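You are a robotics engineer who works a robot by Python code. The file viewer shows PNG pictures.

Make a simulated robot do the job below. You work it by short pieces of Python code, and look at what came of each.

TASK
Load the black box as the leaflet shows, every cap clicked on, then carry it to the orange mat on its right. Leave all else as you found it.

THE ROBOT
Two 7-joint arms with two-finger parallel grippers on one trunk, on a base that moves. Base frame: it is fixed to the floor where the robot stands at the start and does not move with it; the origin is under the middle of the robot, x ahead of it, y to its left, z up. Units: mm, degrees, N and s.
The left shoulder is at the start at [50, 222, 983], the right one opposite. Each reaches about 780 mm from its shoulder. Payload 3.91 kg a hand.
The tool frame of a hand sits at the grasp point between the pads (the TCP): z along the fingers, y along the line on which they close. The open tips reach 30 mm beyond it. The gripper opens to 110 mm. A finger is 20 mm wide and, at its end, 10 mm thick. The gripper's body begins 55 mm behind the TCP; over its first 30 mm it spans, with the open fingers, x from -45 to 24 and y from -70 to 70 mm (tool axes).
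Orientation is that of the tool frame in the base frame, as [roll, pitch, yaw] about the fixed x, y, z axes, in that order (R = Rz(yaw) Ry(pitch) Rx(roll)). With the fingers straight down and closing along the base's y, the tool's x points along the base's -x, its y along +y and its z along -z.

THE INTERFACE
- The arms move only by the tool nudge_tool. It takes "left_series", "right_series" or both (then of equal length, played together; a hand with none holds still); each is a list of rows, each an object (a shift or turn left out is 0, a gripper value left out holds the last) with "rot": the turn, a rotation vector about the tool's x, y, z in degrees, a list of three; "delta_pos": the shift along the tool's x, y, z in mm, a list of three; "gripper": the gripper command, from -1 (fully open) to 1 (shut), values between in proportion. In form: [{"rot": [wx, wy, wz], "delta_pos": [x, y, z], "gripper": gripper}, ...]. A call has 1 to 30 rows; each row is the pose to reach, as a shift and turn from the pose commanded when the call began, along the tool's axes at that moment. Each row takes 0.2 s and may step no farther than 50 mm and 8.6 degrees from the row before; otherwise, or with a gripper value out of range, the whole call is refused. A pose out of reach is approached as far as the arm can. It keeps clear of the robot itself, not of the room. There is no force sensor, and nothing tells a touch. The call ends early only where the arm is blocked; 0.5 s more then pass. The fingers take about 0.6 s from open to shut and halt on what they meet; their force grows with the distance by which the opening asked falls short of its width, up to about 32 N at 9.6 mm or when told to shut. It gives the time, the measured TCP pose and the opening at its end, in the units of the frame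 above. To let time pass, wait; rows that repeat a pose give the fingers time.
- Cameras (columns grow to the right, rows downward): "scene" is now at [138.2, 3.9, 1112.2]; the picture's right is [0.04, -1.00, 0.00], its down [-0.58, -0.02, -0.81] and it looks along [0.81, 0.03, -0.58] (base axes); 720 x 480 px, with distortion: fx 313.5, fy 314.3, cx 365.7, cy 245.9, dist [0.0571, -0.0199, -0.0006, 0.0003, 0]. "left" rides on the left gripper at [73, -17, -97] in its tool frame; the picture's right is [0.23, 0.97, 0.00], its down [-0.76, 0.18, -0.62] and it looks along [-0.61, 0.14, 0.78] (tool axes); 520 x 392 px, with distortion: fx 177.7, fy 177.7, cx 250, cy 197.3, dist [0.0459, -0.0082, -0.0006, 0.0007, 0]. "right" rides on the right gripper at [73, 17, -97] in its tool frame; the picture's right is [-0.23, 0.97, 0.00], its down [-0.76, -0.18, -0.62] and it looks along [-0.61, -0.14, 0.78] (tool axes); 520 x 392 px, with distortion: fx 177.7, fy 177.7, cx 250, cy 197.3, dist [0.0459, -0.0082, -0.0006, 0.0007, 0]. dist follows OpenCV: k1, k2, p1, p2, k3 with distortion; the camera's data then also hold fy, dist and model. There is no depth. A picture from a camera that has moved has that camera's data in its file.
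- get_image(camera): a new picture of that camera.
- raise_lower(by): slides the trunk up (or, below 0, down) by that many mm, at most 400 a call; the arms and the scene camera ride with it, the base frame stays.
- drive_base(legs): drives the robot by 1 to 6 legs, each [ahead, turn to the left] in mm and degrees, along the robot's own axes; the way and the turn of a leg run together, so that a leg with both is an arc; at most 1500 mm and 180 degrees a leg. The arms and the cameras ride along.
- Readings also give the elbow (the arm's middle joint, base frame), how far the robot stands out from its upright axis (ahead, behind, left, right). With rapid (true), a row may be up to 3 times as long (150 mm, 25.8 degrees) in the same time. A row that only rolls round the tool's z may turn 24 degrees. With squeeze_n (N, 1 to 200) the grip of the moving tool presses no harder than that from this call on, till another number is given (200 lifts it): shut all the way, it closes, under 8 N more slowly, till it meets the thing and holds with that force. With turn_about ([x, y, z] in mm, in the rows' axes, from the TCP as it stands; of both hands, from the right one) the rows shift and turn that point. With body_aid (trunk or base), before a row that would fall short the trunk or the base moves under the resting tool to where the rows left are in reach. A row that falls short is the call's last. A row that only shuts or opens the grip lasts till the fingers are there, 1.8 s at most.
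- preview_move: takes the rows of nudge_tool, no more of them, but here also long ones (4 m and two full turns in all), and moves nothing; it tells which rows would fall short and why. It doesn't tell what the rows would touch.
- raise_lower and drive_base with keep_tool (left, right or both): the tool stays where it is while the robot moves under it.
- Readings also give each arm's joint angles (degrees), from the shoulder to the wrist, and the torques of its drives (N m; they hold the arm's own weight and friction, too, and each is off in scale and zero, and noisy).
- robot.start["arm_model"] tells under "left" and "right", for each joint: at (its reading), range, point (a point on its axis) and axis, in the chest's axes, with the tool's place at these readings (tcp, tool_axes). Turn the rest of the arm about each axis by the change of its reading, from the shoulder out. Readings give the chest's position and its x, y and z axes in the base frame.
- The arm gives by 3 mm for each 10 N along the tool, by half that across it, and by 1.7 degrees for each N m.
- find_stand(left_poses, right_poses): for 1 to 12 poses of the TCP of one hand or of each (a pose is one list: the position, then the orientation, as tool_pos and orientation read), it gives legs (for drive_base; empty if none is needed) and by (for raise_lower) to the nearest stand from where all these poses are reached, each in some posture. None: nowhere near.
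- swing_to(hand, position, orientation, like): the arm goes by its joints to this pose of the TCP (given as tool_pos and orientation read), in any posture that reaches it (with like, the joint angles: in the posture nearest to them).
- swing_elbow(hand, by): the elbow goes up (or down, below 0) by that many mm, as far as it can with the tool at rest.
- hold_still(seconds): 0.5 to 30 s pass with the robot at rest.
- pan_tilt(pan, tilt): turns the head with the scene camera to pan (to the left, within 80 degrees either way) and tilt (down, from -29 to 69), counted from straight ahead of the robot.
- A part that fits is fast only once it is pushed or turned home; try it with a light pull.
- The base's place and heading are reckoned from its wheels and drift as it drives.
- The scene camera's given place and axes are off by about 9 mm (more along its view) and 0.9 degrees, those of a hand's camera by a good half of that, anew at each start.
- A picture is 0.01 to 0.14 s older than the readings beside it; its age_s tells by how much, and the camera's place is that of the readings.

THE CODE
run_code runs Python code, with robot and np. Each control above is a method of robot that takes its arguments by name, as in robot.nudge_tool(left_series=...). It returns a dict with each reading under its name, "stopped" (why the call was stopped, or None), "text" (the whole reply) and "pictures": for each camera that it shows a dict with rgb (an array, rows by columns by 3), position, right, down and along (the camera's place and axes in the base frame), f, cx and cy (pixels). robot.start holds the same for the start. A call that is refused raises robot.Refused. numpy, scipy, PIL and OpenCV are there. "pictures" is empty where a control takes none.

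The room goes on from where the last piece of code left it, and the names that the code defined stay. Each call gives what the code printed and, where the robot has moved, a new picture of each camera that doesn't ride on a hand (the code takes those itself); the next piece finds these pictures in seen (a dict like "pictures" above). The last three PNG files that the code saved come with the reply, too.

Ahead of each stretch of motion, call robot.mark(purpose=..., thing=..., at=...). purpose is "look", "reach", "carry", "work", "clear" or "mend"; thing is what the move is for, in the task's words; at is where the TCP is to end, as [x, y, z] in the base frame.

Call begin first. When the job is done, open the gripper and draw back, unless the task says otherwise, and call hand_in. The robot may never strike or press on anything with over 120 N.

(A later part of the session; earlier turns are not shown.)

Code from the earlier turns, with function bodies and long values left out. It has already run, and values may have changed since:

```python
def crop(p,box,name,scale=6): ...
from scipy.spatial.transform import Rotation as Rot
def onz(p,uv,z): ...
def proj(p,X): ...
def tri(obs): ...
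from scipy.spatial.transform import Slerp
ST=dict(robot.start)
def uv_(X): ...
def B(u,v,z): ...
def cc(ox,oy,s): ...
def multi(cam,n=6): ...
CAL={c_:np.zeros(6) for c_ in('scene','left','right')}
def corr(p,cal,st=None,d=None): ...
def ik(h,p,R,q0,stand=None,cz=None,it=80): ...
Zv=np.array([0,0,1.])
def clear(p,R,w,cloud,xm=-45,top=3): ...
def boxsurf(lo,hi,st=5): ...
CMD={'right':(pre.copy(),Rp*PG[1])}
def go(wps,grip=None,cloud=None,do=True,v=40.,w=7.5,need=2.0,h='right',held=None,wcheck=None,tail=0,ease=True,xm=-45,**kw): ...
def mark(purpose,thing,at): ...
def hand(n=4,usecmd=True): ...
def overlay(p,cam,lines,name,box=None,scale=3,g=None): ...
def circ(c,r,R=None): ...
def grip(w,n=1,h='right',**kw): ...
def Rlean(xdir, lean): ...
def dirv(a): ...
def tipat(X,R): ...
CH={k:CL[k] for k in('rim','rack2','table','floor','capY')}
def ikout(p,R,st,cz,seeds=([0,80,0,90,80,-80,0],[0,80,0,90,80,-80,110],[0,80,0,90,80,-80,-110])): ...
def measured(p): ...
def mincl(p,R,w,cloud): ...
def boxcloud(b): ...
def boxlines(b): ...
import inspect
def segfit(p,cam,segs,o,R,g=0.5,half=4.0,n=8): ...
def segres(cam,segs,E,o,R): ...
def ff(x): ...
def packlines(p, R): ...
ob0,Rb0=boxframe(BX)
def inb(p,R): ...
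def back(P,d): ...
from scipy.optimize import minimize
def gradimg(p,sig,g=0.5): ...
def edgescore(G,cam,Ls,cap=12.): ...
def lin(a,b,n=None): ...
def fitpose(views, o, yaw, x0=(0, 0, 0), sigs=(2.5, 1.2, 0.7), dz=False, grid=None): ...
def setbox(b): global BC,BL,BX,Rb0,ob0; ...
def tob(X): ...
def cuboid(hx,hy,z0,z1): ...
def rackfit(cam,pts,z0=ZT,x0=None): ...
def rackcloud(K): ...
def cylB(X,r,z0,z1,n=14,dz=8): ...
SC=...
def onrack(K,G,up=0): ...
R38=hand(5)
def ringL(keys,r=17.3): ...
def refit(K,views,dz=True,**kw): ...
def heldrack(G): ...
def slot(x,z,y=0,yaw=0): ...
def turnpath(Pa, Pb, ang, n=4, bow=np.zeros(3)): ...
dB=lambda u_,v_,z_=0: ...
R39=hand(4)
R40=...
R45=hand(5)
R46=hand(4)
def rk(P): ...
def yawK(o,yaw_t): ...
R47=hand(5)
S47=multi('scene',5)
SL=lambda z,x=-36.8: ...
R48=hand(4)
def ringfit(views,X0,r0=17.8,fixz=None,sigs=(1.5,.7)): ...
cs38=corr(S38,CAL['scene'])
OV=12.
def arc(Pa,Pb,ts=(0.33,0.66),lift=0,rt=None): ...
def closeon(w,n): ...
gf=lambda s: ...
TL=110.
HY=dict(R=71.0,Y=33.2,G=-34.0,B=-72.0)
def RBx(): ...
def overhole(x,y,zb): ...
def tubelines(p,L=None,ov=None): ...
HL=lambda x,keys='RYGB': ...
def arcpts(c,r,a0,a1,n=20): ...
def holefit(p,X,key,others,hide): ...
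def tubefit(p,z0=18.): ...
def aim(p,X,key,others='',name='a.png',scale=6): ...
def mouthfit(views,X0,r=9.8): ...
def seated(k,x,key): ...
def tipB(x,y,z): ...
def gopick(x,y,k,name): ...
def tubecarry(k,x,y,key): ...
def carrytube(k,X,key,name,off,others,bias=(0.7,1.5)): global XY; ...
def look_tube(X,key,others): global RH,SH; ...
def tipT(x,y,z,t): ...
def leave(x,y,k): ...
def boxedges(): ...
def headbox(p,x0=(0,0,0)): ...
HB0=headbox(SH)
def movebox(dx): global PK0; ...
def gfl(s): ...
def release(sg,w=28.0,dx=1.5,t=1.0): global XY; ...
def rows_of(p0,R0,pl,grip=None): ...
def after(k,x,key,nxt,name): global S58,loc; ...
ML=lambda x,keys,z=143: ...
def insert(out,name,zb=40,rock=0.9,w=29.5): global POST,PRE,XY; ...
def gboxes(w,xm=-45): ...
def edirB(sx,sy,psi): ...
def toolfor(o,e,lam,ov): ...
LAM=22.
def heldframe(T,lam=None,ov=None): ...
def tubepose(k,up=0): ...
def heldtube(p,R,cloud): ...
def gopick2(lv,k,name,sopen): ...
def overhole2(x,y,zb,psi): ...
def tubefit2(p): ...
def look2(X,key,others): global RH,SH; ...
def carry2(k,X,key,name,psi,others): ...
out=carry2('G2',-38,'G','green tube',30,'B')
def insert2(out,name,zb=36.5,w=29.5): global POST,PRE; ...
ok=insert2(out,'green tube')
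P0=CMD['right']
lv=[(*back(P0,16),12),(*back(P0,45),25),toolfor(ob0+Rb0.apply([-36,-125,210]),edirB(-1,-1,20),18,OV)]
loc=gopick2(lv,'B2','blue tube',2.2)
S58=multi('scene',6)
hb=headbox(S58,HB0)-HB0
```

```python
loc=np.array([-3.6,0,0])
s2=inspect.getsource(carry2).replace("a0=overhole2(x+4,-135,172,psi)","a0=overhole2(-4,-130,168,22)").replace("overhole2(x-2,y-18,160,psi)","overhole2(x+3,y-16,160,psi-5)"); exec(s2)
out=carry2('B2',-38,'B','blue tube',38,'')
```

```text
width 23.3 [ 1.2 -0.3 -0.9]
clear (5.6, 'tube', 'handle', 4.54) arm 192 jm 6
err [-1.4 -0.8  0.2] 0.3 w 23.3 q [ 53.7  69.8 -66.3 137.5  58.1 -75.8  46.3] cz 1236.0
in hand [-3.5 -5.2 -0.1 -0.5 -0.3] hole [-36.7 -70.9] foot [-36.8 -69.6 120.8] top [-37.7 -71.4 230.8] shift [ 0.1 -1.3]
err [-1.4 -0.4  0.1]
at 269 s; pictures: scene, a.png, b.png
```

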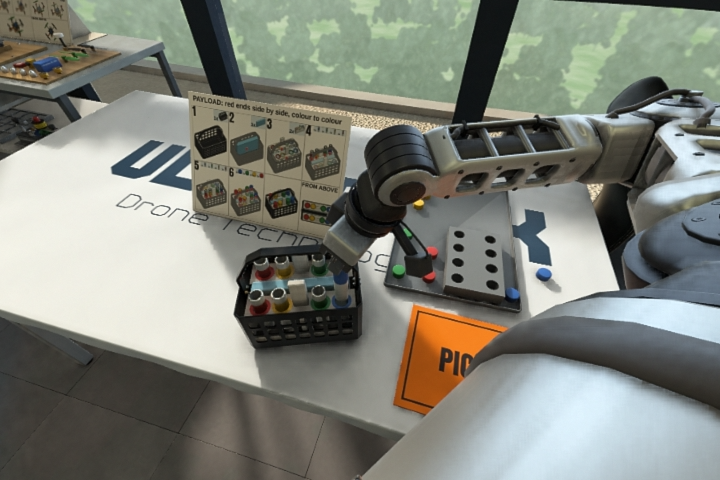

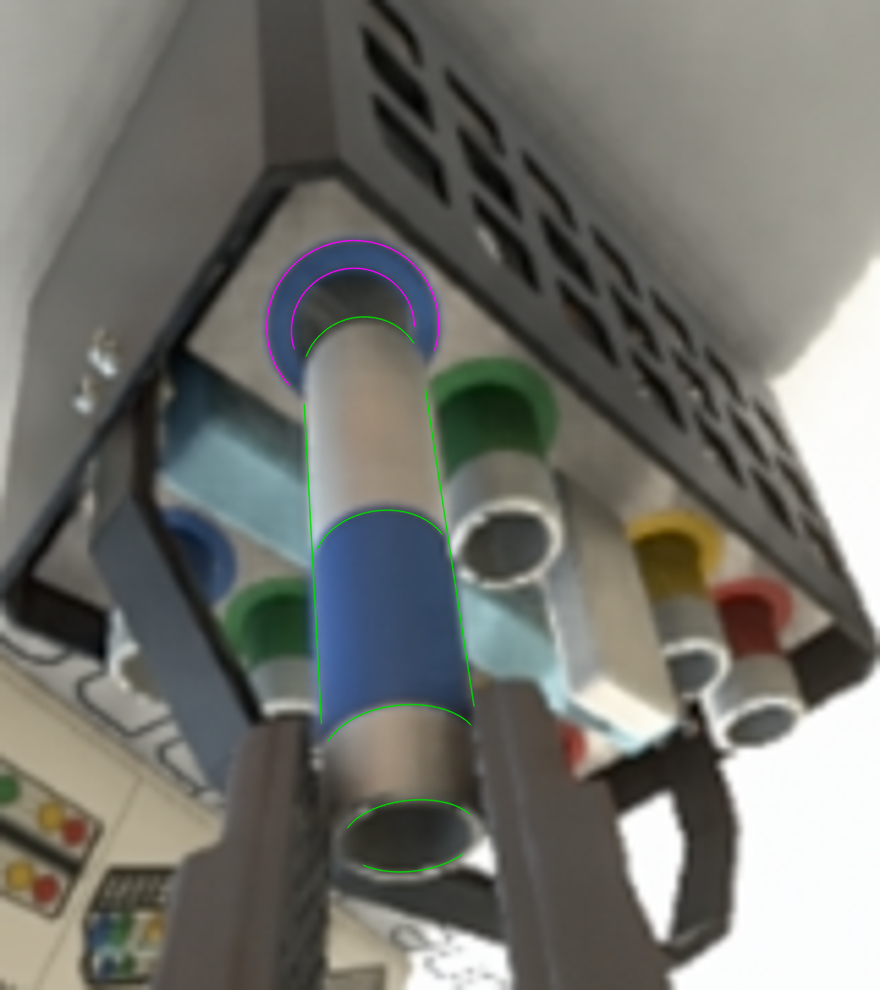

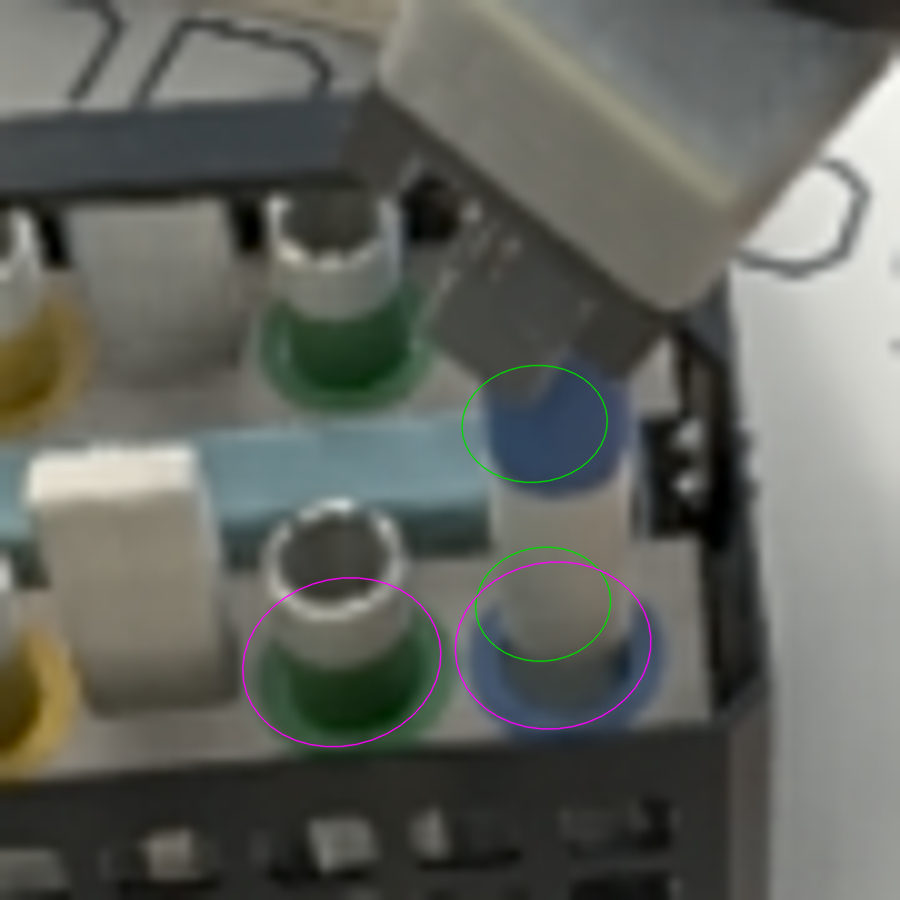

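```python
out[0][1]+=0.7
ok=insert2(out,'blue tube',35.5); print(ok)
seated('B2',-37.2,'B')
```

```text
clear (6.6, 'tip-', 'handle', 2.25) arm 120 jm 8
err [ 0.8 -1.3 -0.3] 0.3 w 23.4 q [ 43.3  66.2 -72.4 129.4  44.1 -66.1  46.5] cz 1236.0
err [ 0.3 -0.9 -0. ] mouth moved px [-0.5  0.4]
width 29.3
dt 0.5 box [-0.  -0.3 -0. ]
True
at 272 s; pictures: scene, c.png, a.png
```

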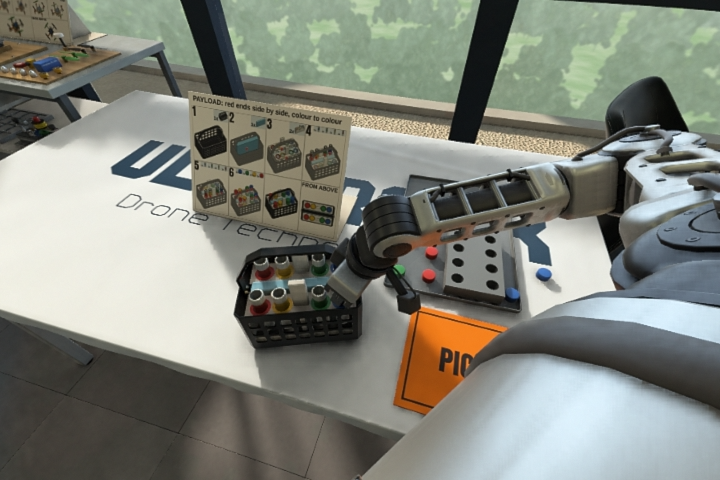

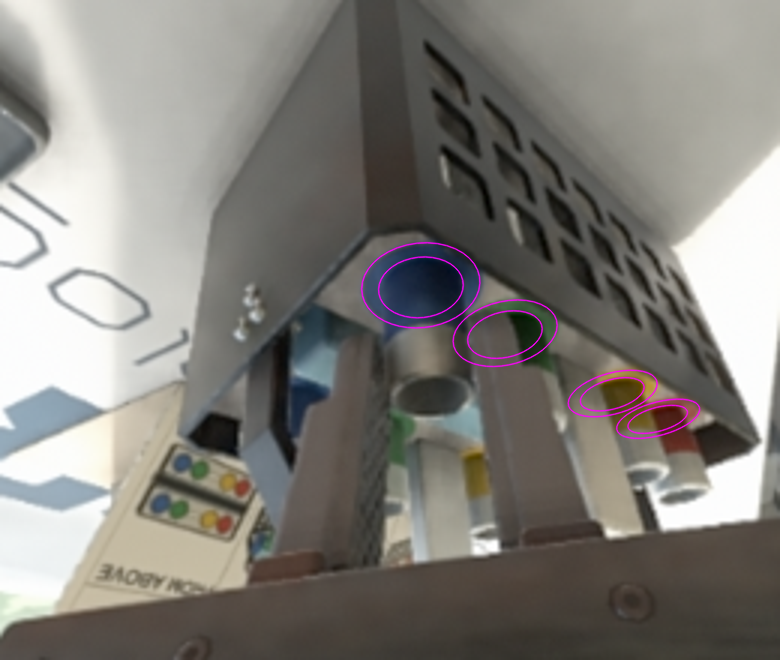

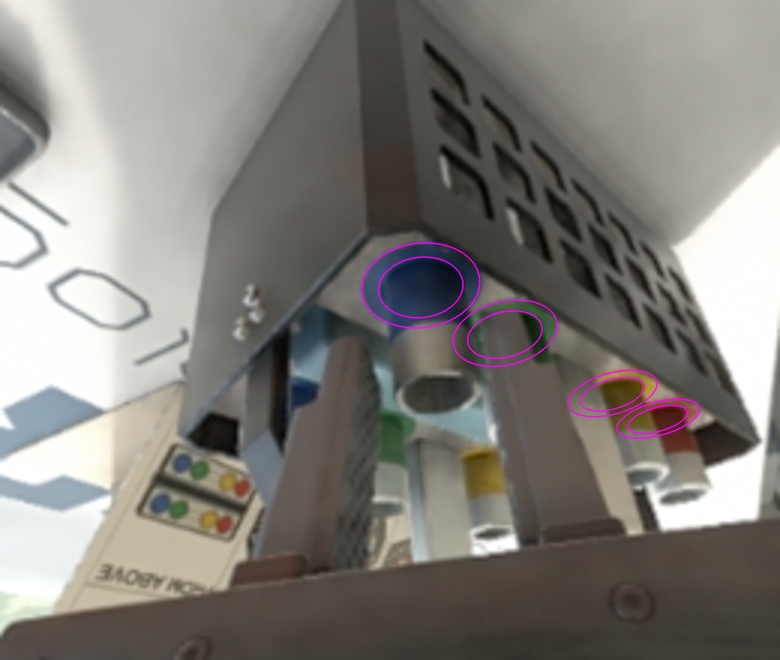

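```python
cs=corr(S58,CAL['scene'])
crop(S47,(380,170,570,320),'a.png',6)
def capfit(views,X0,r=15.,fixz=None,sigs=(1.5,.7)):
    x=np.array(X0,float); an=np.linspace(0,2*np.pi,40)
    for sg in sigs:
        Gs=[gradimg(v[0],sg,0.8) for v in views]
        def lines(x,cam):
            z=fixz or x[2]; az=np.degrees(np.arctan2(cam['position'][1]-x[1],cam['position'][0]-x[0]))
            return [arcpts([x[0],x[1],z-.4],r-.3,az+100,az+260,20),arcpts([x[0],x[1],z-1],r-.3,az-70,az+70,8),arcpts([x[0],x[1],z-CH+.3],r,az-80,az+80,20)]
        x=minimize(lambda x:-sum(edgescore(G,v[1],lines(x,v[1])) for G,v in zip(Gs,views)),x,method='Nelder-Mead',options=dict(initial_simplex=np.vstack([x,x+np.eye(3)*sg]),xatol=.02,fatol=1e-5)).x
    if fixz: x[2]=fixz
    return x
CH=15.
f1=cc(380,160,6); f2=cc(90,0,3.5); f4=cc(60,20,3); f5=cc(130,0,3.5); f6=cc(130,0,3); f7=cc(100,20,3.7)
obs={'g1':[(cs38,f1(114,660)),(R47['cam'],f7(992,122))],'g2':[(cs38,f1(163,438)),(R38['cam'],f2(322,118)),(R39['cam'],f5(104,95)),(R46['cam'],f4(368,675))],
'r1':[(cs38,f1(294,686)),(R38['cam'],f2(133,388)),(R47['cam'],f7(1143,138))],'r2':[(cs38,f1(311,549)),(R38['cam'],f2(289,356)),(R39['cam'],f5(80,388)),(R45['cam'],f4(497,648))],
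'y1':[(R38['cam'],f2(684,79)),(R40['cam'],f6(562,360))],'y2':[(R38['cam'],f2(829,104)),(R45['cam'],f4(347,322)),(R46['cam'],f4(316,367)),(R40['cam'],f6(601,414))],
'b1':[(cs38,f1(795,800))],'b2':[(cs38,f1(985,678)),(R45['cam'],f4(879,597))]}
for k,o in obs.items():
    if len(o)>1: X,e=tri(o); print(k,uv_(X),np.round(e,1),[uv_(onz(c_,q,768.5))[:2] for c_,q in o])
    else: print(k,uv_(onz(*o[0],768.5)))
```

```text
g1 [691.9 416.1 764. ] [0. 0.] [array([688.3, 415.6]), array([689.9, 417.7])]
g2 [816.7 426.5 765.3] [0.3 0.8 1.  1.7] [array([813.3, 425.8]), array([817.1, 425.5]), array([816.8, 426. ]), array([820.3, 425.6])]
r1 [701.5 347.4 765.5] [0.4 0.3 0.5] [array([699.1, 347. ]), array([703.2, 347.7]), array([700.3, 349.5])]
r2 [775.  354.6 765. ] [1.1 0.9 1.  1.9] [array([771.1, 353.6]), array([776.7, 354.3]), array([775.6, 355.3]), array([778.2, 355.2])]
y1 [948.7 424.6 753.9] [0.6 0.6] [array([946.3, 422.8]), array([942.4, 425.6])]
y2 [998.3 413.  764.9] [1.9 1.1 0.5 1.4] [array([997.6, 411. ]), array([998.9, 412.1]), array([998. , 411.5]), array([994.8, 414.1])]
b1 [708.6 164.9 768.5]
b2 [800.4  94.2 759.1] [0.9 0.9] [array([791.7,  97.5]), array([805.7,  99.9])]
at 272 s; pictures: a.png
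```

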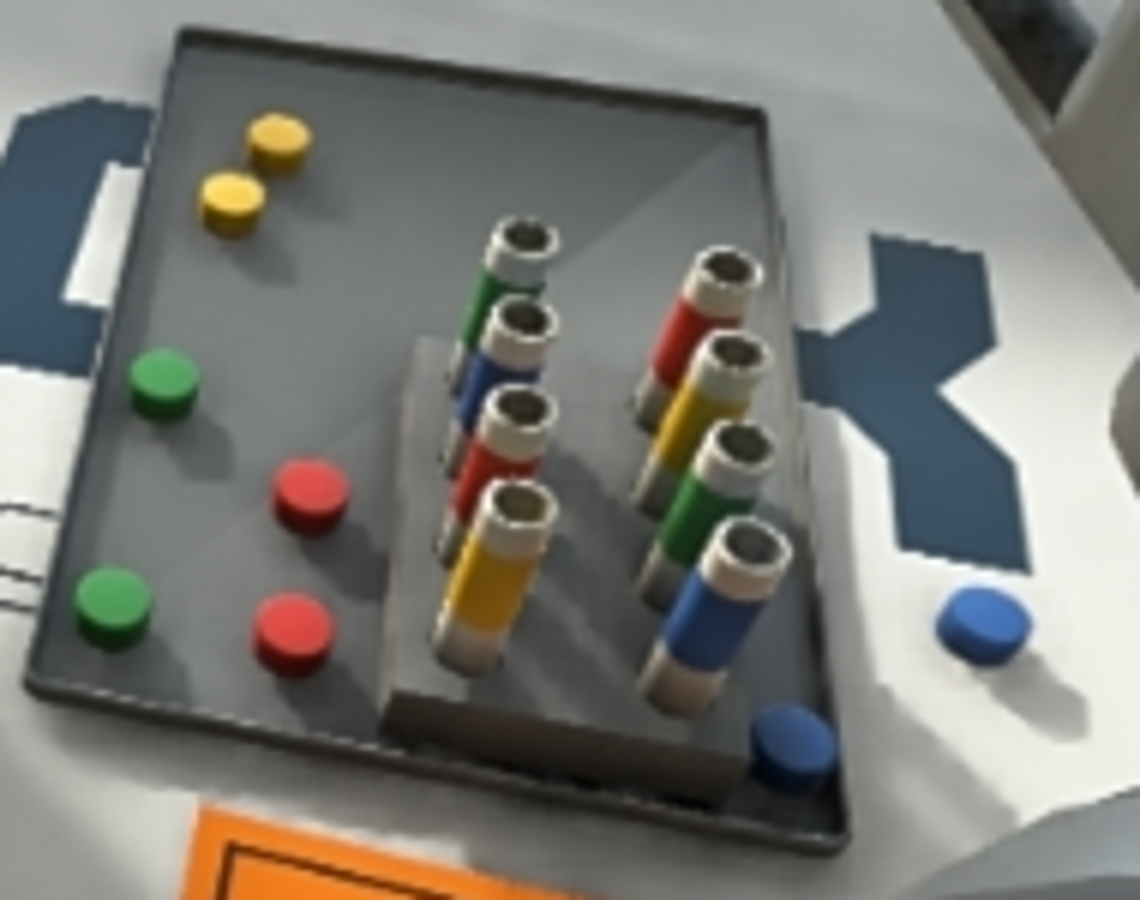

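```python
def caplines(x,cam,r,h):
    az=np.degrees(np.arctan2(cam['position'][1]-x[1],cam['position'][0]-x[0]))
    return [arcpts([x[0],x[1],x[2]],r,az+95,az+265,20),arcpts([x[0],x[1],x[2]],r,az-70,az+70,10),arcpts([x[0],x[1],x[2]-h],r,az-80,az+80,20)]
def capfit2(views,X0):
    x=np.r_[X0,15,13.]
    for sg in(1.3,.7):
        Gs=[gradimg(v[0],sg,0.8) for v in views]
        x=minimize(lambda x:-sum(edgescore(G,v[1],caplines(x,v[1],x[3],x[4])) for G,v in zip(Gs,views)),x,method='Nelder-Mead',options=dict(initial_simplex=np.vstack([x,x+np.eye(5)*sg]),xatol=.02,fatol=1e-5,maxiter=2000)).x
    return x
cs47=corr(S47,CAL['scene']); hv=lambda p:(p,p['cam'])
CP={}
for k,X0,vs in [('g1',B(691,416,765.5),[(S47,cs47),hv(R47),hv(R48)]),('g2',B(816,426,765.5),[(S47,cs47),hv(R38),hv(R39),hv(R46)]),('r1',B(701.5,347.4,765.5),[(S47,cs47),hv(R38),hv(R47)]),('r2',B(775,354.6,765.5),[(S47,cs47),hv(R38),hv(R39),hv(R45)]),
  ('y1',B(945,423,765.5),[(S47,cs47),hv(R38),hv(R40)]),('y2',B(998,412.5,765.5),[(S47,cs47),hv(R38),hv(R45),hv(R46),hv(R40)]),('b2',B(799,96,762),[(S47,cs47),hv(R45)])]:
    x=capfit2(vs,X0); CP[k]=x[:3]; print(k,uv_(x[:3]),np.round(x[3:],1))
def capov(p,cam,ks,name,box,scale): overlay(p,cam,[l for k in ks for l in caplines(CP[k],cam,15,13)],name,box=box,scale=scale)
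capov(R39,R39['cam'],['g2','r2'],'a.png',(125,0,205,135),8); capov(S47,cs47,CP.keys(),'b.png',(385,180,560,300),7); capov(R45,R45['cam'],['y2','r2','b2'],'c.png',(150,100,380,250),5)
```

```text
g1 [689.9 416.4 766.8] [14.4 15.8]
g2 [816.9 425.3 767.1] [14.4 14.7]
r1 [701.1 346.1 765.9] [14.6 15. ]
r2 [773.9 353.3 766.7] [14.7 14.1]
y1 [945.9 422.4 765.9] [14.7 -0.7]
y2 [997.5 410.7 767.8] [14.5  0.1]
b2 [798.9  94.1 762.2] [14.6 14. ]
at 272 s; pictures: a.png, b.png, c.png
```

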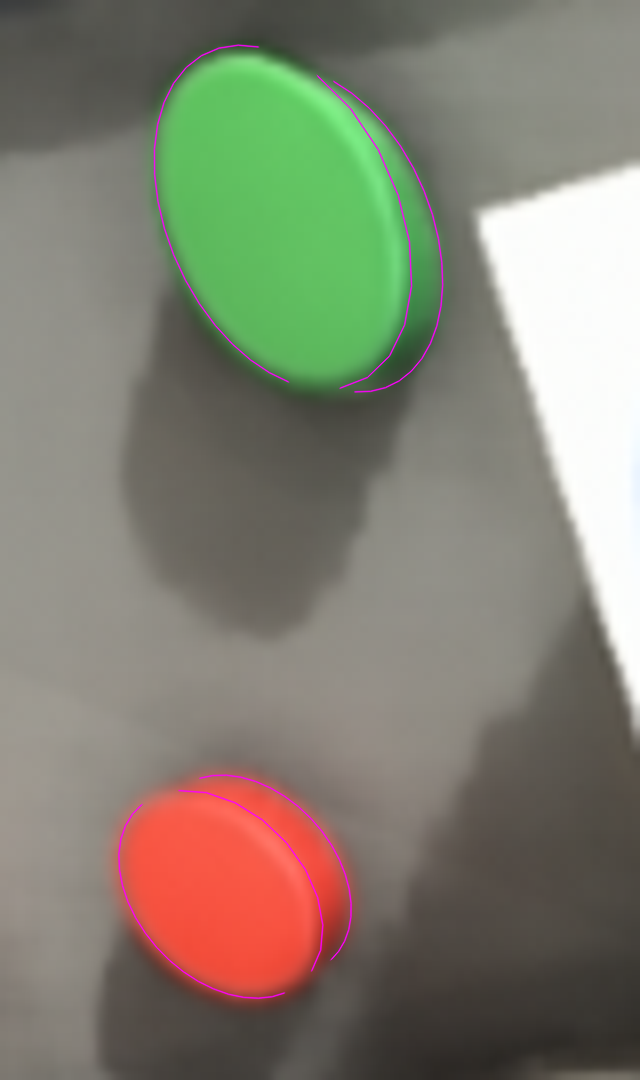

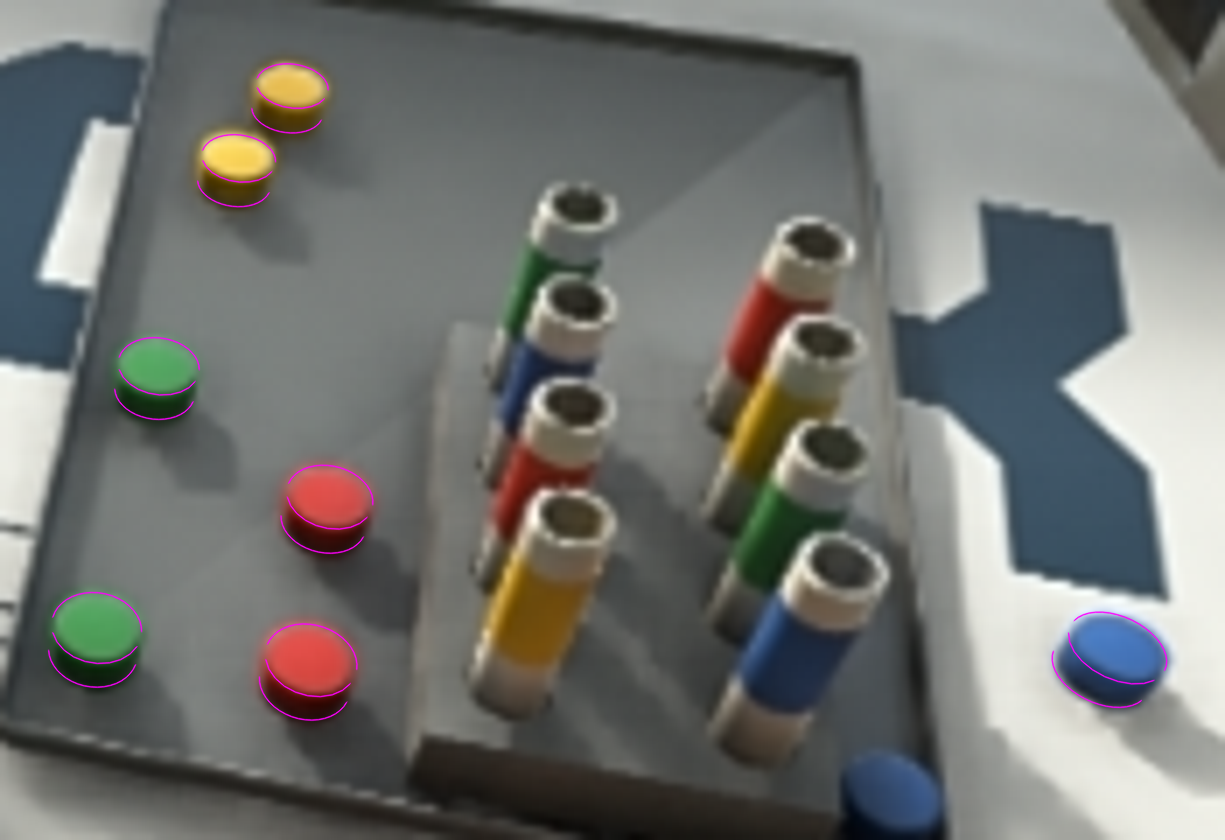

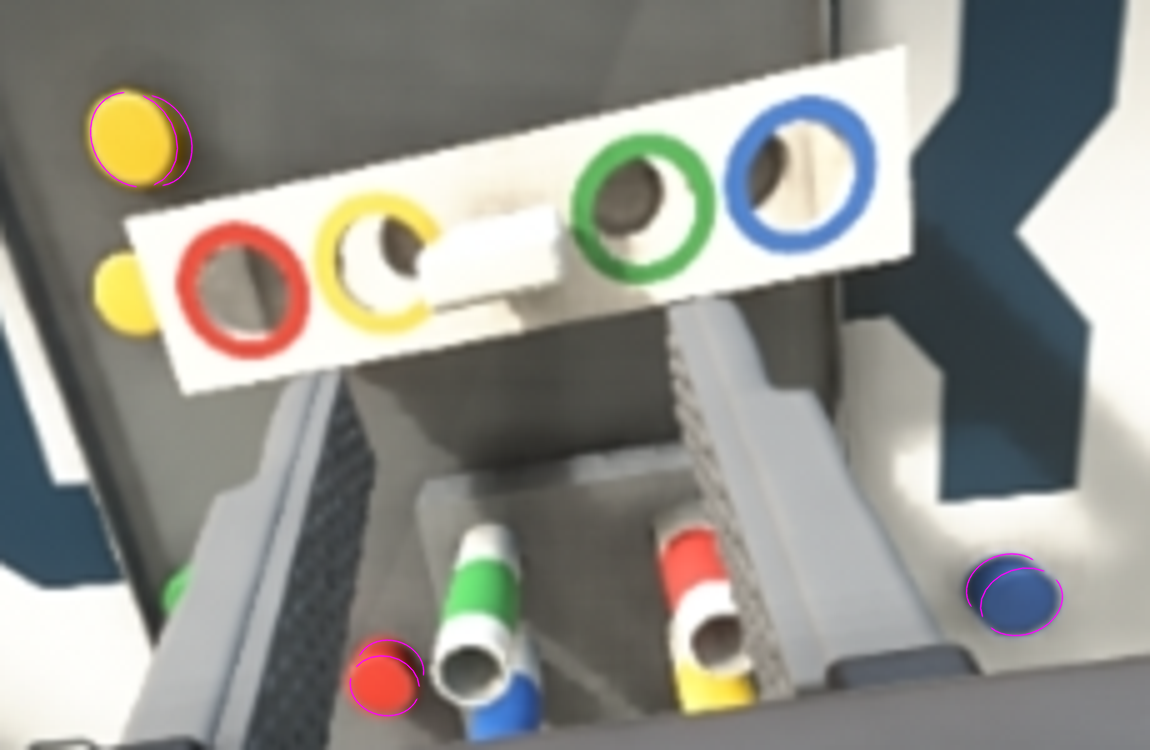

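```python
f8=cc(380,170,6)
TC=[onz(cs47,f8(*q),764) for q in[(25,682),(850,838),(765,108),(180,30)]]; print([uv_(x) for x in TC])
BK=[onz(cs47,f8(*q),786) for q in[(392,692),(748,752),(418,338)]]; print([uv_(x) for x in BK])
CP['b1']=onz(cs47,f8(795,742),767); print(uv_(CP['b1']))
for k in CP: CP[k][2]=767 if k!='b2' else 763.5
cen=np.mean(TC,0)
SC['trim']=np.vstack([lin(TC[i]+(cen-TC[i])*t,TC[(i+1)%4]+(cen-TC[(i+1)%4])*t,120)-[0,0,dz] for i in range(4) for t in(0,0.022) for dz in(0,5)])
e1,e2=BK[1]-BK[0],BK[2]-BK[0]; SC['block']=np.array([BK[0]+a*e1+b*e2-[0,0,z] for a in np.linspace(0,1,30) for b in np.linspace(0,1,50) for z in(0,8,16,24) if z==0 or a in(0,1) or b in(0,1)])
def capcloud(X): return np.vstack([cylB(X,15,X[2]-14,X[2],n=24,dz=5),cylB(X,7,X[2],X[2],n=8)])
for k in CP: SC['cap_'+k]=capcloud(CP[k])
HX={'f':38.0,'n':-37.6}
def mouthB(row,key,z=143): return ob0+Rb0.apply([HX[row],HY[key]+0.5,z])
def capgrip(top,e,lam,side,depth=11.5):
    # hand leans towards e; side +1: camera on the lower side. The tip's lowest corner is depth below the cap's top
    R=Rlean(e,-lam) if side>0 else Rlean(-np.array(e),lam); s_,c_=np.sin(np.radians(lam)),np.cos(np.radians(lam))
    a=min(5.,lam/5.)   # the cap's axis crosses the tip's end this far towards the low corner
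    low=np.array(e)*c_-Zv*s_
    tip=np.array(top)-Zv*(depth-(10-a)*s_)-a*low
    return tipat(tip,R)
def boxobs(row,key,capped):
    cl={k:SC[k] for k in('handle','rim')}
    cl['post']=Rb0.apply(boxsurf((HX[row]-6,-14,108),(HX[row]+6,14,173),3))+ob0
    for k in 'RYGB':
        if k!=key: cl['t'+k]=cylB(mouthB(row,k),15,ob0[2]+131,ob0[2]+146,n=24,dz=5) if k in capped else cylB(mouthB(row,k),12,ob0[2]+118,ob0[2]+143,n=24,dz=5)
    return cl
def edirA(a): return Rb0.apply([np.cos(np.radians(a)),np.sin(np.radians(a)),0])
res={}
for row in 'fn':
    for key in 'YGRB':
        cl=boxobs(row,key,'YG' if key in 'RB' else ''); o=[]
        for a in range(0,360,10):
            for lam in(0,10,15,20,25,30,35,40,45):
                for side in(1,-1):
                    c=clear(*capgrip(mouthB(row,key,145.5),edirA(a),lam,side),35.5,cl,top=1)[0]; o.append((c[0],a,lam,side,c[1],c[2]))
        res[row+key]=o
        print(row,key)
        for lam in(0,15,20,25,30,35,40,45): print('   ',lam,[(x[0],x[1],x[3],x[4][:3],x[5]) for x in sorted([x for x in o if x[2]==lam],reverse=True)[:4]])
```

```text
ost'), (0.5, 50, -1, 'tip', 'post')]
    25 [(2.8, 60, 1, 'tip', 'post'), (2.8, 60, -1, 'tip', 'post'), (0.4, 50, 1, 'tip', 'post'), (0.4, 50, -1, 'tip', 'post')]
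    30 [(3.1, 60, 1, 'tip', 'post'), (3.1, 60, -1, 'tip', 'post'), (1.7, 70, 1, 'car', 'handle'), (1.7, 70, -1, 'car', 'handle')]
    35 [(3.8, 70, 1, 'car', 'handle'), (3.8, 70, -1, 'car', 'handle'), (3.3, 60, 1, 'tip', 'post'), (3.3, 60, -1, 'tip', 'post')]
    40 [(5.7, 70, 1, 'car', 'handle'), (5.7, 70, -1, 'car', 'handle'), (4.0, 60, 1, 'tip', 'post'), (4.0, 60, -1, 'tip', 'post')]
    45 [(7.5, 70, 1, 'car', 'handle'), (7.5, 70, -1, 'car', 'handle'), (4.4, 60, 1, 'tip', 'post'), (4.4, 60, -1, 'tip', 'post')]
f G
    0 [(-2.4, 220, 1, 'car', 'handle'), (-2.4, 220, -1, 'car', 'handle'), (-2.4, 40, 1, 'car', 'handle'), (-2.4, 40, -1, 'car', 'handle')]
    15 [(0.6, 310, 1, 'tip', 'post'), (0.6, 310, -1, 'tip', 'post'), (-0.1, 300, 1, 'car', 'handle'), (-0.1, 300, -1, 'car', 'handle')]
    20 [(1.9, 300, 1, 'car', 'handle'), (1.9, 300, -1, 'car', 'handle'), (0.6, 310, 1, 'tip', 'post'), (0.6, 310, -1, 'tip', 'post')]
    25 [(2.8, 300, 1, 'tip', 'post'), (2.8, 300, -1, 'tip', 'post'), (0.3, 310, 1, 'tip', 'post'), (0.3, 310, -1, 'tip', 'post')]
    30 [(3.1, 300, 1, 'tip', 'post'), (3.1, 300, -1, 'tip', 'post'), (1.8, 290, 1, 'car', 'handle'), (1.8, 290, -1, 'car', 'handle')]
    35 [(3.7, 290, 1, 'car', 'handle'), (3.7, 290, -1, 'car', 'handle'), (3.2, 300, 1, 'tip', 'post'), (3.2, 300, -1, 'tip', 'post')]
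    40 [(5.7, 290, 1, 'car', 'handle'), (5.7, 290, -1, 'car', 'handle'), (3.9, 300, 1, 'tip', 'post'), (3.9, 300, -1, 'tip', 'post')]
    45 [(7.5, 290, 1, 'car', 'handle'), (7.5, 290, -1, 'car', 'handle'), (4.3, 300, 1, 'tip', 'post'), (4.3, 300, -1, 'tip', 'post')]
f R
    0 [(0.0, 220, 1, 'tip', 'tY'), (0.0, 220, -1, 'tip', 'tY'), (0.0, 40, 1, 'tip', 'tY'), (0.0, 40, -1, 'tip', 'tY')]
    15 [(3.0, 310, 1, 'car', 'handle'), (3.0, 310, -1, 'car', 'handle'), (0.9, 50, 1, 'fin', 'handle'), (0.9, 50, -1, 'fin', 'handle')]
    20 [(3.8, 310, 1, 'tip', 'tY'), (3.8, 310, -1, 'tip', 'tY'), (1.1, 300, 1, 'rai', 'handle'), (1.1, 300, -1, 'rai', 'handle')]
    25 [(3.5, 310, 1, 'tip', 'tY'), (3.5, 310, -1, 'tip', 'tY'), (1.5, 50, 1, 'tip', 'tY'), (1.5, 50, -1, 'tip', 'tY')]
    30 [(2.4, 310, 1, 'tip', 'tY'), (2.4, 310, -1, 'tip', 'tY'), (1.9, 50, 1, 'tip', 'tY'), (1.9, 50, -1, 'tip', 'tY')]
    35 [(3.4, 60, 1, 'fin', 'handle'), (3.4, 60, -1, 'fin', 'handle'), (1.8, 50, 1, 'tip', 'tY'), (1.8, 50, -1, 'tip', 'tY')]
    40 [(4.2, 60, 1, 'fin', 'handle'), (4.2, 60, -1, 'fin', 'handle'), (2.7, 50, 1, 'tip', 'tY'), (2.7, 50, -1, 'tip', 'tY')]
    45 [(5.7, 60, 1, 'fin', 'handle'), (5.7, 60, -1, 'fin', 'handle'), (4.0, 50, 1, 'tip', 'tY'), (4.0, 50, -1, 'tip', 'tY')]
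f B
    0 [(-0.1, 320, 1, 'tip', 'tG'), (-0.1, 320, -1, 'tip', 'tG'), (-0.1, 140, 1, 'tip', 'tG'), (-0.1, 140, -1, 'tip', 'tG')]
    15 [(3.0, 50, 1, 'car', 'handle'), (3.0, 50, -1, 'car', 'handle'), (0.9, 310, 1, 'fin', 'handle'), (0.9, 310, -1, 'fin', 'handle')]
    20 [(3.9, 50, 1, 'tip', 'tG'), (3.9, 50, -1, 'tip', 'tG'), (1.1, 60, 1, 'rai', 'handle'), (1.1, 60, -1, 'rai', 'handle')]
    25 [(3.7, 50, 1, 'tip', 'tG'), (3.7, 50, -1, 'tip', 'tG'), (1.6, 310, 1, 'tip', 'tG'), (1.6, 310, -1, 'tip', 'tG')]
    30 [(2.5, 50, 1, 'tip', 'tG'), (2.5, 50, -1, 'tip', 'tG'), (2.0, 310, 1, 'tip', 'tG'), (2.0, 310, -1, 'tip', 'tG')]
    35 [(3.4, 300, 1, 'fin', 'handle'), (3.4, 300, -1, 'fin', 'handle'), (1.9, 310, 1, 'tip', 'tG'), (1.9, 310, -1, 'tip', 'tG')]
    40 [(4.2, 300, 1, 'fin', 'handle'), (4.2, 300, -1, 'fin', 'handle'), (2.8, 310, 1, 'tip', 'tG'), (2.8, 310, -1, 'tip', 'tG')]
    45 [(5.7, 300, 1, 'fin', 'handle'), (5.7, 300, -1, 'fin', 'handle'), (4.1, 310, 1, 'tip', 'tG'), (4.1, 310, -1, 'tip', 'tG')]
n Y
    0 [(-2.7, 320, 1, 'car', 'handle'), (-2.7, 320, -1, 'car', 'handle'), (-2.7, 140, 1, 'car', 'handle'), (-2.7, 140, -1, 'car', 'handle')]
    15 [(0.5, 130, 1, 'tip', 'post'), (0.5, 130, -1, 'tip', 'post'), (-0.4, 240, 1, 'car', 'handle'), (-0.4, 240, -1, 'car', 'handle')]
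    20 [(1.5, 120, 1, 'car', 'handle'), (1.5, 120, -1, 'car', 'handle'), (0.5, 130, 1, 'tip', 'post'), (0.5, 130, -1, 'tip', 'post')]
    25 [(2.8, 120, 1, 'tip', 'post'), (2.8, 120, -1, 'tip', 'post'), (0.4, 130, 1, 'tip', 'post'), (0.4, 130, -1, 'tip', 'post')]
    30 [(3.1, 120, 1, 'tip', 'post'), (3.1, 120, -1, 'tip', 'post'), (1.4, 110, 1, 'car', 'handle'), (1.4, 110, -1, 'car', 'handle')]
    35 [(3.4, 110, 1, 'car', 'handle'), (3.4, 110, -1, 'car', 'handle'), (3.3, 120, 1, 'tip', 'post'), (3.3, 120, -1, 'tip', 'post')]
    40 [(5.3, 110, 1, 'car', 'handle'), (5.3, 110, -1, 'car', 'handle'), (4.0, 120, 1, 'tip', 'post'), (4.0, 120, -1, 'tip', 'post')]
    45 [(7.1, 110, 1, 'car', 'handle'), (7.1, 110, -1, 'car', 'handle'), (4.4, 120, 1, 'tip', 'post'), (4.4, 120, -1, 'tip', 'post')]
n G
    0 [(-2.7, 320, 1, 'car', 'handle'), (-2.7, 320, -1, 'car', 'handle'), (-2.7, 140, 1, 'car', 'handle'), (-2.7, 140, -1, 'car', 'handle')]
    15 [(0.6, 230, 1, 'tip', 'post'), (0.6, 230, -1, 'tip', 'post'), (-0.4, 240, 1, 'car', 'handle'), (-0.4, 240, -1, 'car', 'handle')]
    20 [(1.5, 240, 1, 'car', 'handle'), (1.5, 240, -1, 'car', 'handle'), (0.6, 230, 1, 'tip', 'post'), (0.6, 230, -1, 'tip', 'post')]
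    25 [(2.8, 240, 1, 'tip', 'post'), (2.8, 240, -1, 'tip', 'post'), (0.3, 230, 1, 'tip', 'post'), (0.3, 230, -1, 'tip', 'post')]
    30 [(3.1, 240, 1, 'tip', 'post'), (3.1, 240, -1, 'tip', 'post'), (1.4, 250, 1, 'car', 'handle'), (1.4, 250, -1, 'car', 'handle')]
    35 [(3.4, 250, 1, 'car', 'handle'), (3.4, 250, -1, 'car', 'handle'), (3.2, 240, 1, 'tip', 'post'), (3.2, 240, -1, 'tip', 'post')]
    40 [(5.3, 250, 1, 'car', 'handle'), (5.3, 250, -1, 'car', 'handle'), (3.9, 240, 1, 'tip', 'post'), (3.9, 240, -1, 'tip', 'post')]
    45 [(7.1, 250, 1, 'car', 'handle'), (7.1, 250, -1, 'car', 'handle'), (4.3, 240, 1, 'tip', 'post'), (4.3, 240, -1, 'tip', 'post')]
n R
    0 [(-0.2, 320, 1, 'tip', 'tY'), (-0.2, 320, -1, 'tip', 'tY'), (-0.2, 140, 1, 'tip', 'tY'), (-0.2, 140, -1, 'tip', 'tY')]
    15 [(2.6, 230, 1, 'car', 'handle'), (2.6, 230, -1, 'car', 'handle'), (0.6, 130, 1, 'fin', 'handle'), (0.6, 130, -1, 'fin', 'handle')]
    20 [(3.8, 230, 1, 'tip', 'tY'), (3.8, 230, -1, 'tip', 'tY'), (0.9, 240, 1, 'rai', 'handle'), (0.9, 240, -1, 'rai', 'handle')]
    25 [(3.5, 230, 1, 'tip', 'tY'), (3.5, 230, -1, 'tip', 'tY'), (1.5, 130, 1, 'tip', 'tY'), (1.5, 130, -1, 'tip', 'tY')]
    30 [(2.4, 230, 1, 'tip', 'tY'), (2.4, 230, -1, 'tip', 'tY'), (1.9, 130, 1, 'tip', 'tY'), (1.9, 130, -1, 'tip', 'tY')]
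    35 [(3.0, 120, 1, 'fin', 'handle'), (3.0, 120, -1, 'fin', 'handle'), (1.8, 130, 1, 'tip', 'tY'), (1.8, 130, -1, 'tip', 'tY')]
    40 [(3.8, 120, 1, 'fin', 'handle'), (3.8, 120, -1, 'fin', 'handle'), (2.7, 130, 1, 'tip', 'tY'), (2.7, 130, -1, 'tip', 'tY')]
    45 [(5.3, 120, 1, 'fin', 'handle'), (5.3, 120, -1, 'fin', 'handle'), (4.0, 130, 1, 'tip', 'tY'), (4.0, 130, -1, 'tip', 'tY')]
n B
    0 [(0.2, 220, 1, 'tip', 'tG'), (0.2, 220, -1, 'tip', 'tG'), (0.2, 40, 1, 'tip', 'tG'), (0.2, 40, -1, 'tip', 'tG')]
    15 [(2.6, 130, 1, 'car', 'handle'), (2.6, 130, -1, 'car', 'handle'), (0.6, 230, 1, 'fin', 'handle'), (0.6, 230, -1, 'fin', 'handle')]
    20 [(3.9, 130, 1, 'tip', 'tG'), (3.9, 130, -1, 'tip', 'tG'), (1.0, 230, 1, 'tip', 'tG'), (1.0, 230, -1, 'tip', 'tG')]
    25 [(3.7, 130, 1, 'tip', 'tG'), (3.7, 130, -1, 'tip', 'tG'), (1.6, 230, 1, 'tip', 'tG'), (1.6, 230, -1, 'tip', 'tG')]
    30 [(2.5, 130, 1, 'tip', 'tG'), (2.5, 130, -1, 'tip', 'tG'), (2.0, 230, 1, 'tip', 'tG'), (2.0, 230, -1, 'tip', 'tG')]
    35 [(3.0, 240, 1, 'fin', 'handle'), (3.0, 240, -1, 'fin', 'handle'), (2.0, 230, 1, 'tip', 'tG'), (2.0, 230, -1, 'tip', 'tG')]
    40 [(3.8, 240, 1, 'fin', 'handle'), (3.8, 240, -1, 'fin', 'handle'), (2.8, 230, 1, 'tip', 'tG'), (2.8, 230, -1, 'tip', 'tG')]
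    45 [(5.3, 240, 1, 'fin', 'handle'), (5.3, 240, -1, 'fin', 'handle'), (4.2, 230, 1, 'tip', 'tG'), (4.2, 230, -1, 'tip', 'tG')]
at 272 s; pictures: none, as the robot has not moved
```

```python
def capgrip(top,e,lam,side,a=3.,depth=12.):
    R=Rlean(e,-lam) if side>0 else Rlean(-np.array(e),lam); s_,c_=np.sin(np.radians(lam)),np.cos(np.radians(lam))
    low=np.array(e)*c_-Zv*s_
    return tipat(np.array(top)-Zv*(depth-(10-a)*s_)-a*low,R)
def bestdirs(row,key,capped,lams,rng):
    cl=boxobs(row,key,capped); cl={k:v[np.linalg.norm(v[:,:2]-mouthB(row,key)[:2],axis=1)<150] for k,v in cl.items()}; out=[]
    for lam in lams:
        o=[]
        for az in rng:
            for a in(0,2.5,5):
                c=clear(*capgrip(mouthB(row,key,145.5),edirA(az),lam,1,a),34.5,cl,top=2); o.append((c[0][0],az,a,c[0][1][:3]+'/'+c[0][2],c[1][0],c[1][1][:3]+'/'+c[1][2]))
        out.append((lam,max(o)))
    return out
for key,cp in(('Y','R'),('G','B'),('R',''),('B','')):
    for rng in(range(279,345,3),range(15,82,3)):
        print('f',key,rng[0]); 
        for l in bestdirs('f',key,cp,(15,20,25,30,35,40),rng): print('    ',l)
```

```text
f Y 279
     (15, (0.4, 300, 2.5, 'car/handle', 0.6, 'fin/post'))
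     (20, (0.4, 300, 5, 'fin/post', 0.5, 'rai/handle'))
     (25, (-0.9, 300, 5, 'fin/post', 0.1, 'rai/handle'))
     (30, (-1.9, 297, 5, 'rai/handle', -1.3, 'fin/post'))
     (35, (-2.7, 297, 5, 'fin/post', -1.9, 'rai/handle'))
     (40, (-3.6, 294, 5, 'rai/handle', -3.3, 'fin/post'))
f Y 15
     (15, (2.5, 57, 0, 'car/handle', 3.6, 'tip/tR'))
     (20, (3.6, 60, 0, 'tip/tR', 4.0, 'car/handle'))
     (25, (4.1, 63, 2.5, 'car/handle', 4.6, 'tip/post'))
     (30, (5.1, 66, 2.5, 'car/handle', 5.1, 'tip/tR'))
     (35, (5.0, 66, 5, 'tip/post', 5.6, 'tip/tR'))
     (40, (4.9, 69, 5, 'tip/tR', 6.7, 'car/handle'))
f G 279
     (15, (2.7, 306, 0, 'tip/tB', 2.8, 'tip/post'))
     (20, (3.7, 300, 0, 'tip/tB', 4.0, 'car/handle'))
     (25, (4.2, 297, 2.5, 'car/handle', 4.5, 'tip/post'))
     (30, (5.1, 294, 2.5, 'car/handle', 5.3, 'tip/tB'))
     (35, (4.9, 294, 5, 'tip/post', 5.7, 'tip/tB'))
     (40, (5.0, 291, 5, 'tip/tB', 6.6, 'tip/post'))
f G 15
     (15, (0.5, 60, 2.5, 'car/handle', 0.7, 'fin/post'))
     (20, (0.2, 60, 5, 'fin/post', 0.5, 'rai/handle'))
     (25, (-0.9, 60, 5, 'fin/post', 0.2, 'rai/handle'))
     (30, (-2.0, 63, 5, 'rai/handle', -1.2, 'fin/post'))
     (35, (-2.7, 63, 5, 'fin/post', -2.0, 'rai/handle'))
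     (40, (-3.7, 66, 5, 'rai/handle', -3.5, 'fin/post'))
f R 279
     (15, (5.4, 318, 5, 'car/handle', 5.7, 'tip/tY'))
     (20, (6.8, 312, 5, 'car/handle', 7.4, 'rai/handle'))
     (25, (6.5, 312, 5, 'tip/tY', 8.0, 'rai/handle'))
     (30, (6.6, 309, 5, 'tip/tY', 7.0, 'rai/handle'))
     (35, (5.5, 309, 5, 'tip/tY', 8.1, 'rai/handle'))
     (40, (5.3, 306, 5, 'tip/tY', 6.7, 'rai/handle'))
f R 15
     (15, (5.1, 45, 0, 'fin/handle', 5.1, 'tip/tY'))
     (20, (5.8, 45, 0, 'tip/tY', 6.5, 'fin/handle'))
     (25, (7.1, 48, 0, 'fin/handle', 7.1, 'tip/tY'))
     (30, (7.7, 51, 0, 'fin/handle', 8.1, 'tip/handle'))
     (35, (8.5, 51, 0, 'tip/handle', 9.5, 'tip/tY'))
     (40, (9.1, 48, 0, 'tip/tY', 9.1, 'tip/handle'))
f B 279
     (15, (5.1, 315, 0, 'fin/handle', 5.3, 'tip/tG'))
     (20, (6.0, 315, 0, 'tip/tG', 6.5, 'fin/handle'))
     (25, (7.1, 312, 0, 'fin/handle', 7.3, 'tip/tG'))
     (30, (7.7, 309, 0, 'fin/handle', 8.1, 'tip/handle'))
     (35, (8.5, 309, 0, 'tip/handle', 9.6, 'tip/tG'))
     (40, (9.1, 312, 0, 'tip/handle', 9.2, 'tip/tG'))
f B 15
     (15, (5.4, 42, 5, 'car/handle', 5.9, 'tip/tG'))
     (20, (6.8, 48, 5, 'car/handle', 7.4, 'rai/handle'))
     (25, (6.6, 48, 5, 'tip/tG', 8.0, 'rai/handle'))
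     (30, (6.8, 51, 5, 'tip/tG', 7.0, 'rai/handle'))
     (35, (5.6, 51, 5, 'tip/tG', 8.1, 'rai/handle'))
     (40, (5.4, 54, 5, 'tip/tG', 6.7, 'rai/handle'))
at 272 s; pictures: none, as the robot has not moved
```

```python
st=ST['robot x, y, heading']
PL=dict(fR=(312,22,5),fB=(311,26,1),fG=(294,30,2.5),fY=(65,28,2.5),nR=(228,22,5),nB=(229,24,1),nG=(246,30,2.5),nY=(114,34,4))
seeds=([60,50,-75,100,70,-80,0],[60,50,-75,100,70,-80,120],[60,50,-75,100,70,-80,-120])
for k,(az,lam,a) in list(PL.items())+[('nB',(132,20,5)),('nY',(111,40,5)),('fY',(63,24,2.5))]:
    for cz in(1236,1100):
        print(k,az,lam,cz,[ikout(*capgrip(mouthB(k[0],k[1],165),edirA(az),lam,sd,a),st,cz,seeds) for sd in(1,-1)])
seeds2=([50,70,-50,50,70,-60,0],[50,70,-50,50,70,-60,120],[50,70,-50,50,70,-60,-120])
for k in('y1','y2'):
    for lam in(24,28,34,40):
        for cz in(1236,1150,1080,1020):
            o=[ikout(*capgrip(CP[k],dirv(197),lam,sd),st,cz,seeds2) for sd in(1,-1)]
            if o[0] or o[1]: print(k,lam,cz,o)
```

```text
fR 312 22 1236 [([69, 34, -78, 73, 93, -75, -66], 40, [600, 333, 1146]), ([66, 33, -73, 73, 90, -77, 114], 38, [596, 332, 1134])]
fR 312 22 1100 [([84, 36, -79, 78, 103, -85, -59], 30, [614, 333, 1080]), ([85, 36, -79, 78, 103, -85, 121], 30, [615, 333, 1080])]
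fB 311 26 1236 [([60, 60, -73, 90, 101, -73, -76], 42, [629, 200, 1158]), ([57, 59, -68, 90, 99, -75, 104], 40, [626, 199, 1149])]
fB 311 26 1100 [([77, 63, -72, 95, 109, -87, -67], 28, [638, 196, 1072]), ([77, 63, -72, 95, 109, -87, 113], 28, [638, 196, 1073])]
fG 294 30 1236 [([59, 59, -74, 93, 99, -62, -57], 51, [628, 201, 1154]), ([52, 58, -64, 93, 95, -66, 123], 49, [622, 198, 1135])]
fG 294 30 1100 [([73, 62, -68, 100, 105, -77, -48], 38, [637, 198, 1062]), ([71, 62, -66, 100, 105, -78, 132], 37, [636, 198, 1058])]
fY 65 28 1236 [None, ([82, 9, -106, 44, 97, -100, 2], 15, [529, 442, 1188])]
fY 65 28 1100 [None, ([101, 12, -115, 53, 115, -107, 4], 8, [539, 433, 1149])]
nR 228 22 1236 [([68, 37, -89, 111, 50, -74, 62], 33, [606, 316, 1143]), ([75, 37, -96, 111, 52, -70, -115], 33, [610, 324, 1167])]
nR 228 22 1100 [([91, 38, -89, 116, 72, -81, 63], 28, [619, 325, 1104]), ([94, 38, -92, 116, 73, -79, -116], 28, [618, 324, 1116])]
nB 229 24 1236 [([57, 68, -84, 132, 44, -65, 55], 12, [626, 156, 1167]), ([66, 68, -94, 132, 44, -63, -122], 12, [630, 163, 1181])]
nB 229 24 1100 [([80, 71, -77, 139, 72, -80, 51], 5, [633, 155, 1085]), ([86, 72, -83, 139, 73, -78, -128], 5, [634, 154, 1095])]
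nG 246 30 1236 [([57, 66, -85, 128, 46, -54, 37], 16, [626, 164, 1163]), ([65, 66, -94, 128, 46, -51, -140], 16, [631, 170, 1177])]
nG 246 30 1100 [([76, 70, -75, 136, 72, -69, 34], 8, [634, 161, 1076]), ([87, 70, -87, 136, 73, -66, -145], 8, [635, 161, 1095])]
nY 114 34 1236 [([82, 10, -107, 80, 79, -104, 170], 2, [533, 438, 1190]), ([89, 8, -117, 80, 88, -97, -9], 18, [525, 449, 1220])]
nY 114 34 1100 [([116, 5, -126, 87, 112, -94, 165], 7, [503, 435, 1220]), ([111, 8, -120, 87, 107, -100, -13], 15, [519, 433, 1199])]
nB 132 20 1236 [([73, 43, -94, 116, 63, -99, 154], 16, [621, 290, 1165]), ([84, 42, -107, 116, 68, -91, -22], 24, [624, 305, 1204])]
nB 132 20 1100 [([112, 42, -112, 121, 92, -94, 155], 17, [618, 292, 1180]), ([112, 42, -112, 121, 92, -94, -25], 21, [619, 292, 1179])]
nY 111 40 1236 [([84, 5, -113, 73, 85, -105, 171], 1, [511, 457, 1198]), ([88, 3, -120, 73, 91, -101, -9], 14, [504, 464, 1216])]
nY 111 40 1100 [([115, 0, -129, 82, 115, -98, 166], 6, [483, 451, 1214]), ([111, 3, -123, 82, 109, -103, -12], 12, [499, 449, 1196])]
fY 63 24 1236 [None, ([82, 14, -104, 52, 97, -97, 7], 18, [546, 427, 1191])]
fY 63 24 1100 [([98, 17, -105, 59, 107, -107, -171], 1, [558, 416, 1137]), ([102, 16, -112, 59, 113, -104, 8], 11, [553, 418, 1152])]
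y1 24 1150 [([58, 41, -43, 19, 53, -52, 14], 17, [611, 282, 1041]), ([63, 43, -70, 19, 76, -49, -164], 8, [616, 280, 1052])]
y1 24 1080 [([57, 50, -43, 39, 52, -65, 22], 37, [623, 238, 985]), ([68, 55, -74, 39, 73, -57, -153], 19, [632, 233, 1016])]
y1 24 1020 [([66, 56, -53, 45, 59, -70, 25], 43, [633, 223, 957]), ([75, 58, -74, 45, 71, -65, -152], 20, [637, 218, 980])]
y1 28 1150 [([51, 46, -43, 33, 51, -51, 23], 31, [611, 248, 1026]), ([61, 50, -75, 33, 74, -44, -152], 20, [622, 246, 1054])]
y1 28 1080 [([53, 53, -42, 47, 51, -62, 28], 45, [622, 217, 978]), ([67, 58, -75, 47, 69, -54, -147], 25, [633, 213, 1016])]
y1 28 1020 [([66, 60, -60, 53, 61, -65, 32], 50, [634, 201, 962]), ([73, 62, -74, 53, 68, -62, -146], 26, [637, 200, 978])]
y1 34 1150 [([44, 50, -42, 44, 46, -47, 33], 42, [608, 218, 1016]), ([59, 55, -80, 44, 65, -38, -138], 34, [625, 220, 1057])]
y1 34 1080 [([47, 57, -41, 56, 47, -57, 35], 54, [619, 193, 972]), ([64, 62, -77, 56, 62, -48, -137], 35, [632, 191, 1017])]
y1 34 1020 [([62, 64, -61, 61, 57, -60, 39], 55, [632, 179, 961]), ([70, 66, -74, 61, 62, -56, -138], 34, [634, 178, 977])]
y1 40 1236 [([47, 35, -40, 13, 45, -23, 22], 11, [582, 286, 1075]), ([51, 37, -74, 14, 71, -20, -152], 12, [587, 286, 1082])]
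y1 40 1150 [([38, 52, -40, 51, 37, -43, 42], 49, [603, 199, 1007]), ([57, 58, -82, 51, 53, -34, -124], 48, [625, 203, 1058])]
y1 40 1080 [([41, 59, -40, 62, 41, -52, 43], 60, [615, 175, 967]), ([62, 65, -78, 62, 53, -43, -126], 46, [630, 175, 1017])]
y1 40 1020 [([59, 68, -62, 68, 51, -54, 48], 61, [629, 161, 961]), ([67, 69, -75, 68, 55, -52, -130], 42, [632, 162, 976])]
y2 34 1080 [([61, 47, -43, 25, 52, -49, 14], 23, [623, 258, 990]), ([68, 50, -75, 25, 76, -44, -162], 10, [629, 255, 1009])]
y2 34 1020 [([63, 52, -42, 36, 50, -59, 18], 34, [630, 235, 946]), ([75, 56, -77, 36, 72, -52, -157], 15, [636, 228, 977])]
y2 40 1080 [([52, 52, -42, 39, 47, -45, 25], 37, [620, 223, 974]), ([67, 57, -81, 39, 69, -37, -147], 25, [632, 220, 1011])]
y2 40 1020 [([56, 57, -41, 47, 47, -54, 26], 45, [627, 206, 934]), ([72, 62, -79, 47, 66, -46, -146], 26, [636, 199, 976])]
at 272 s; pictures: none, as the robot has not moved
```

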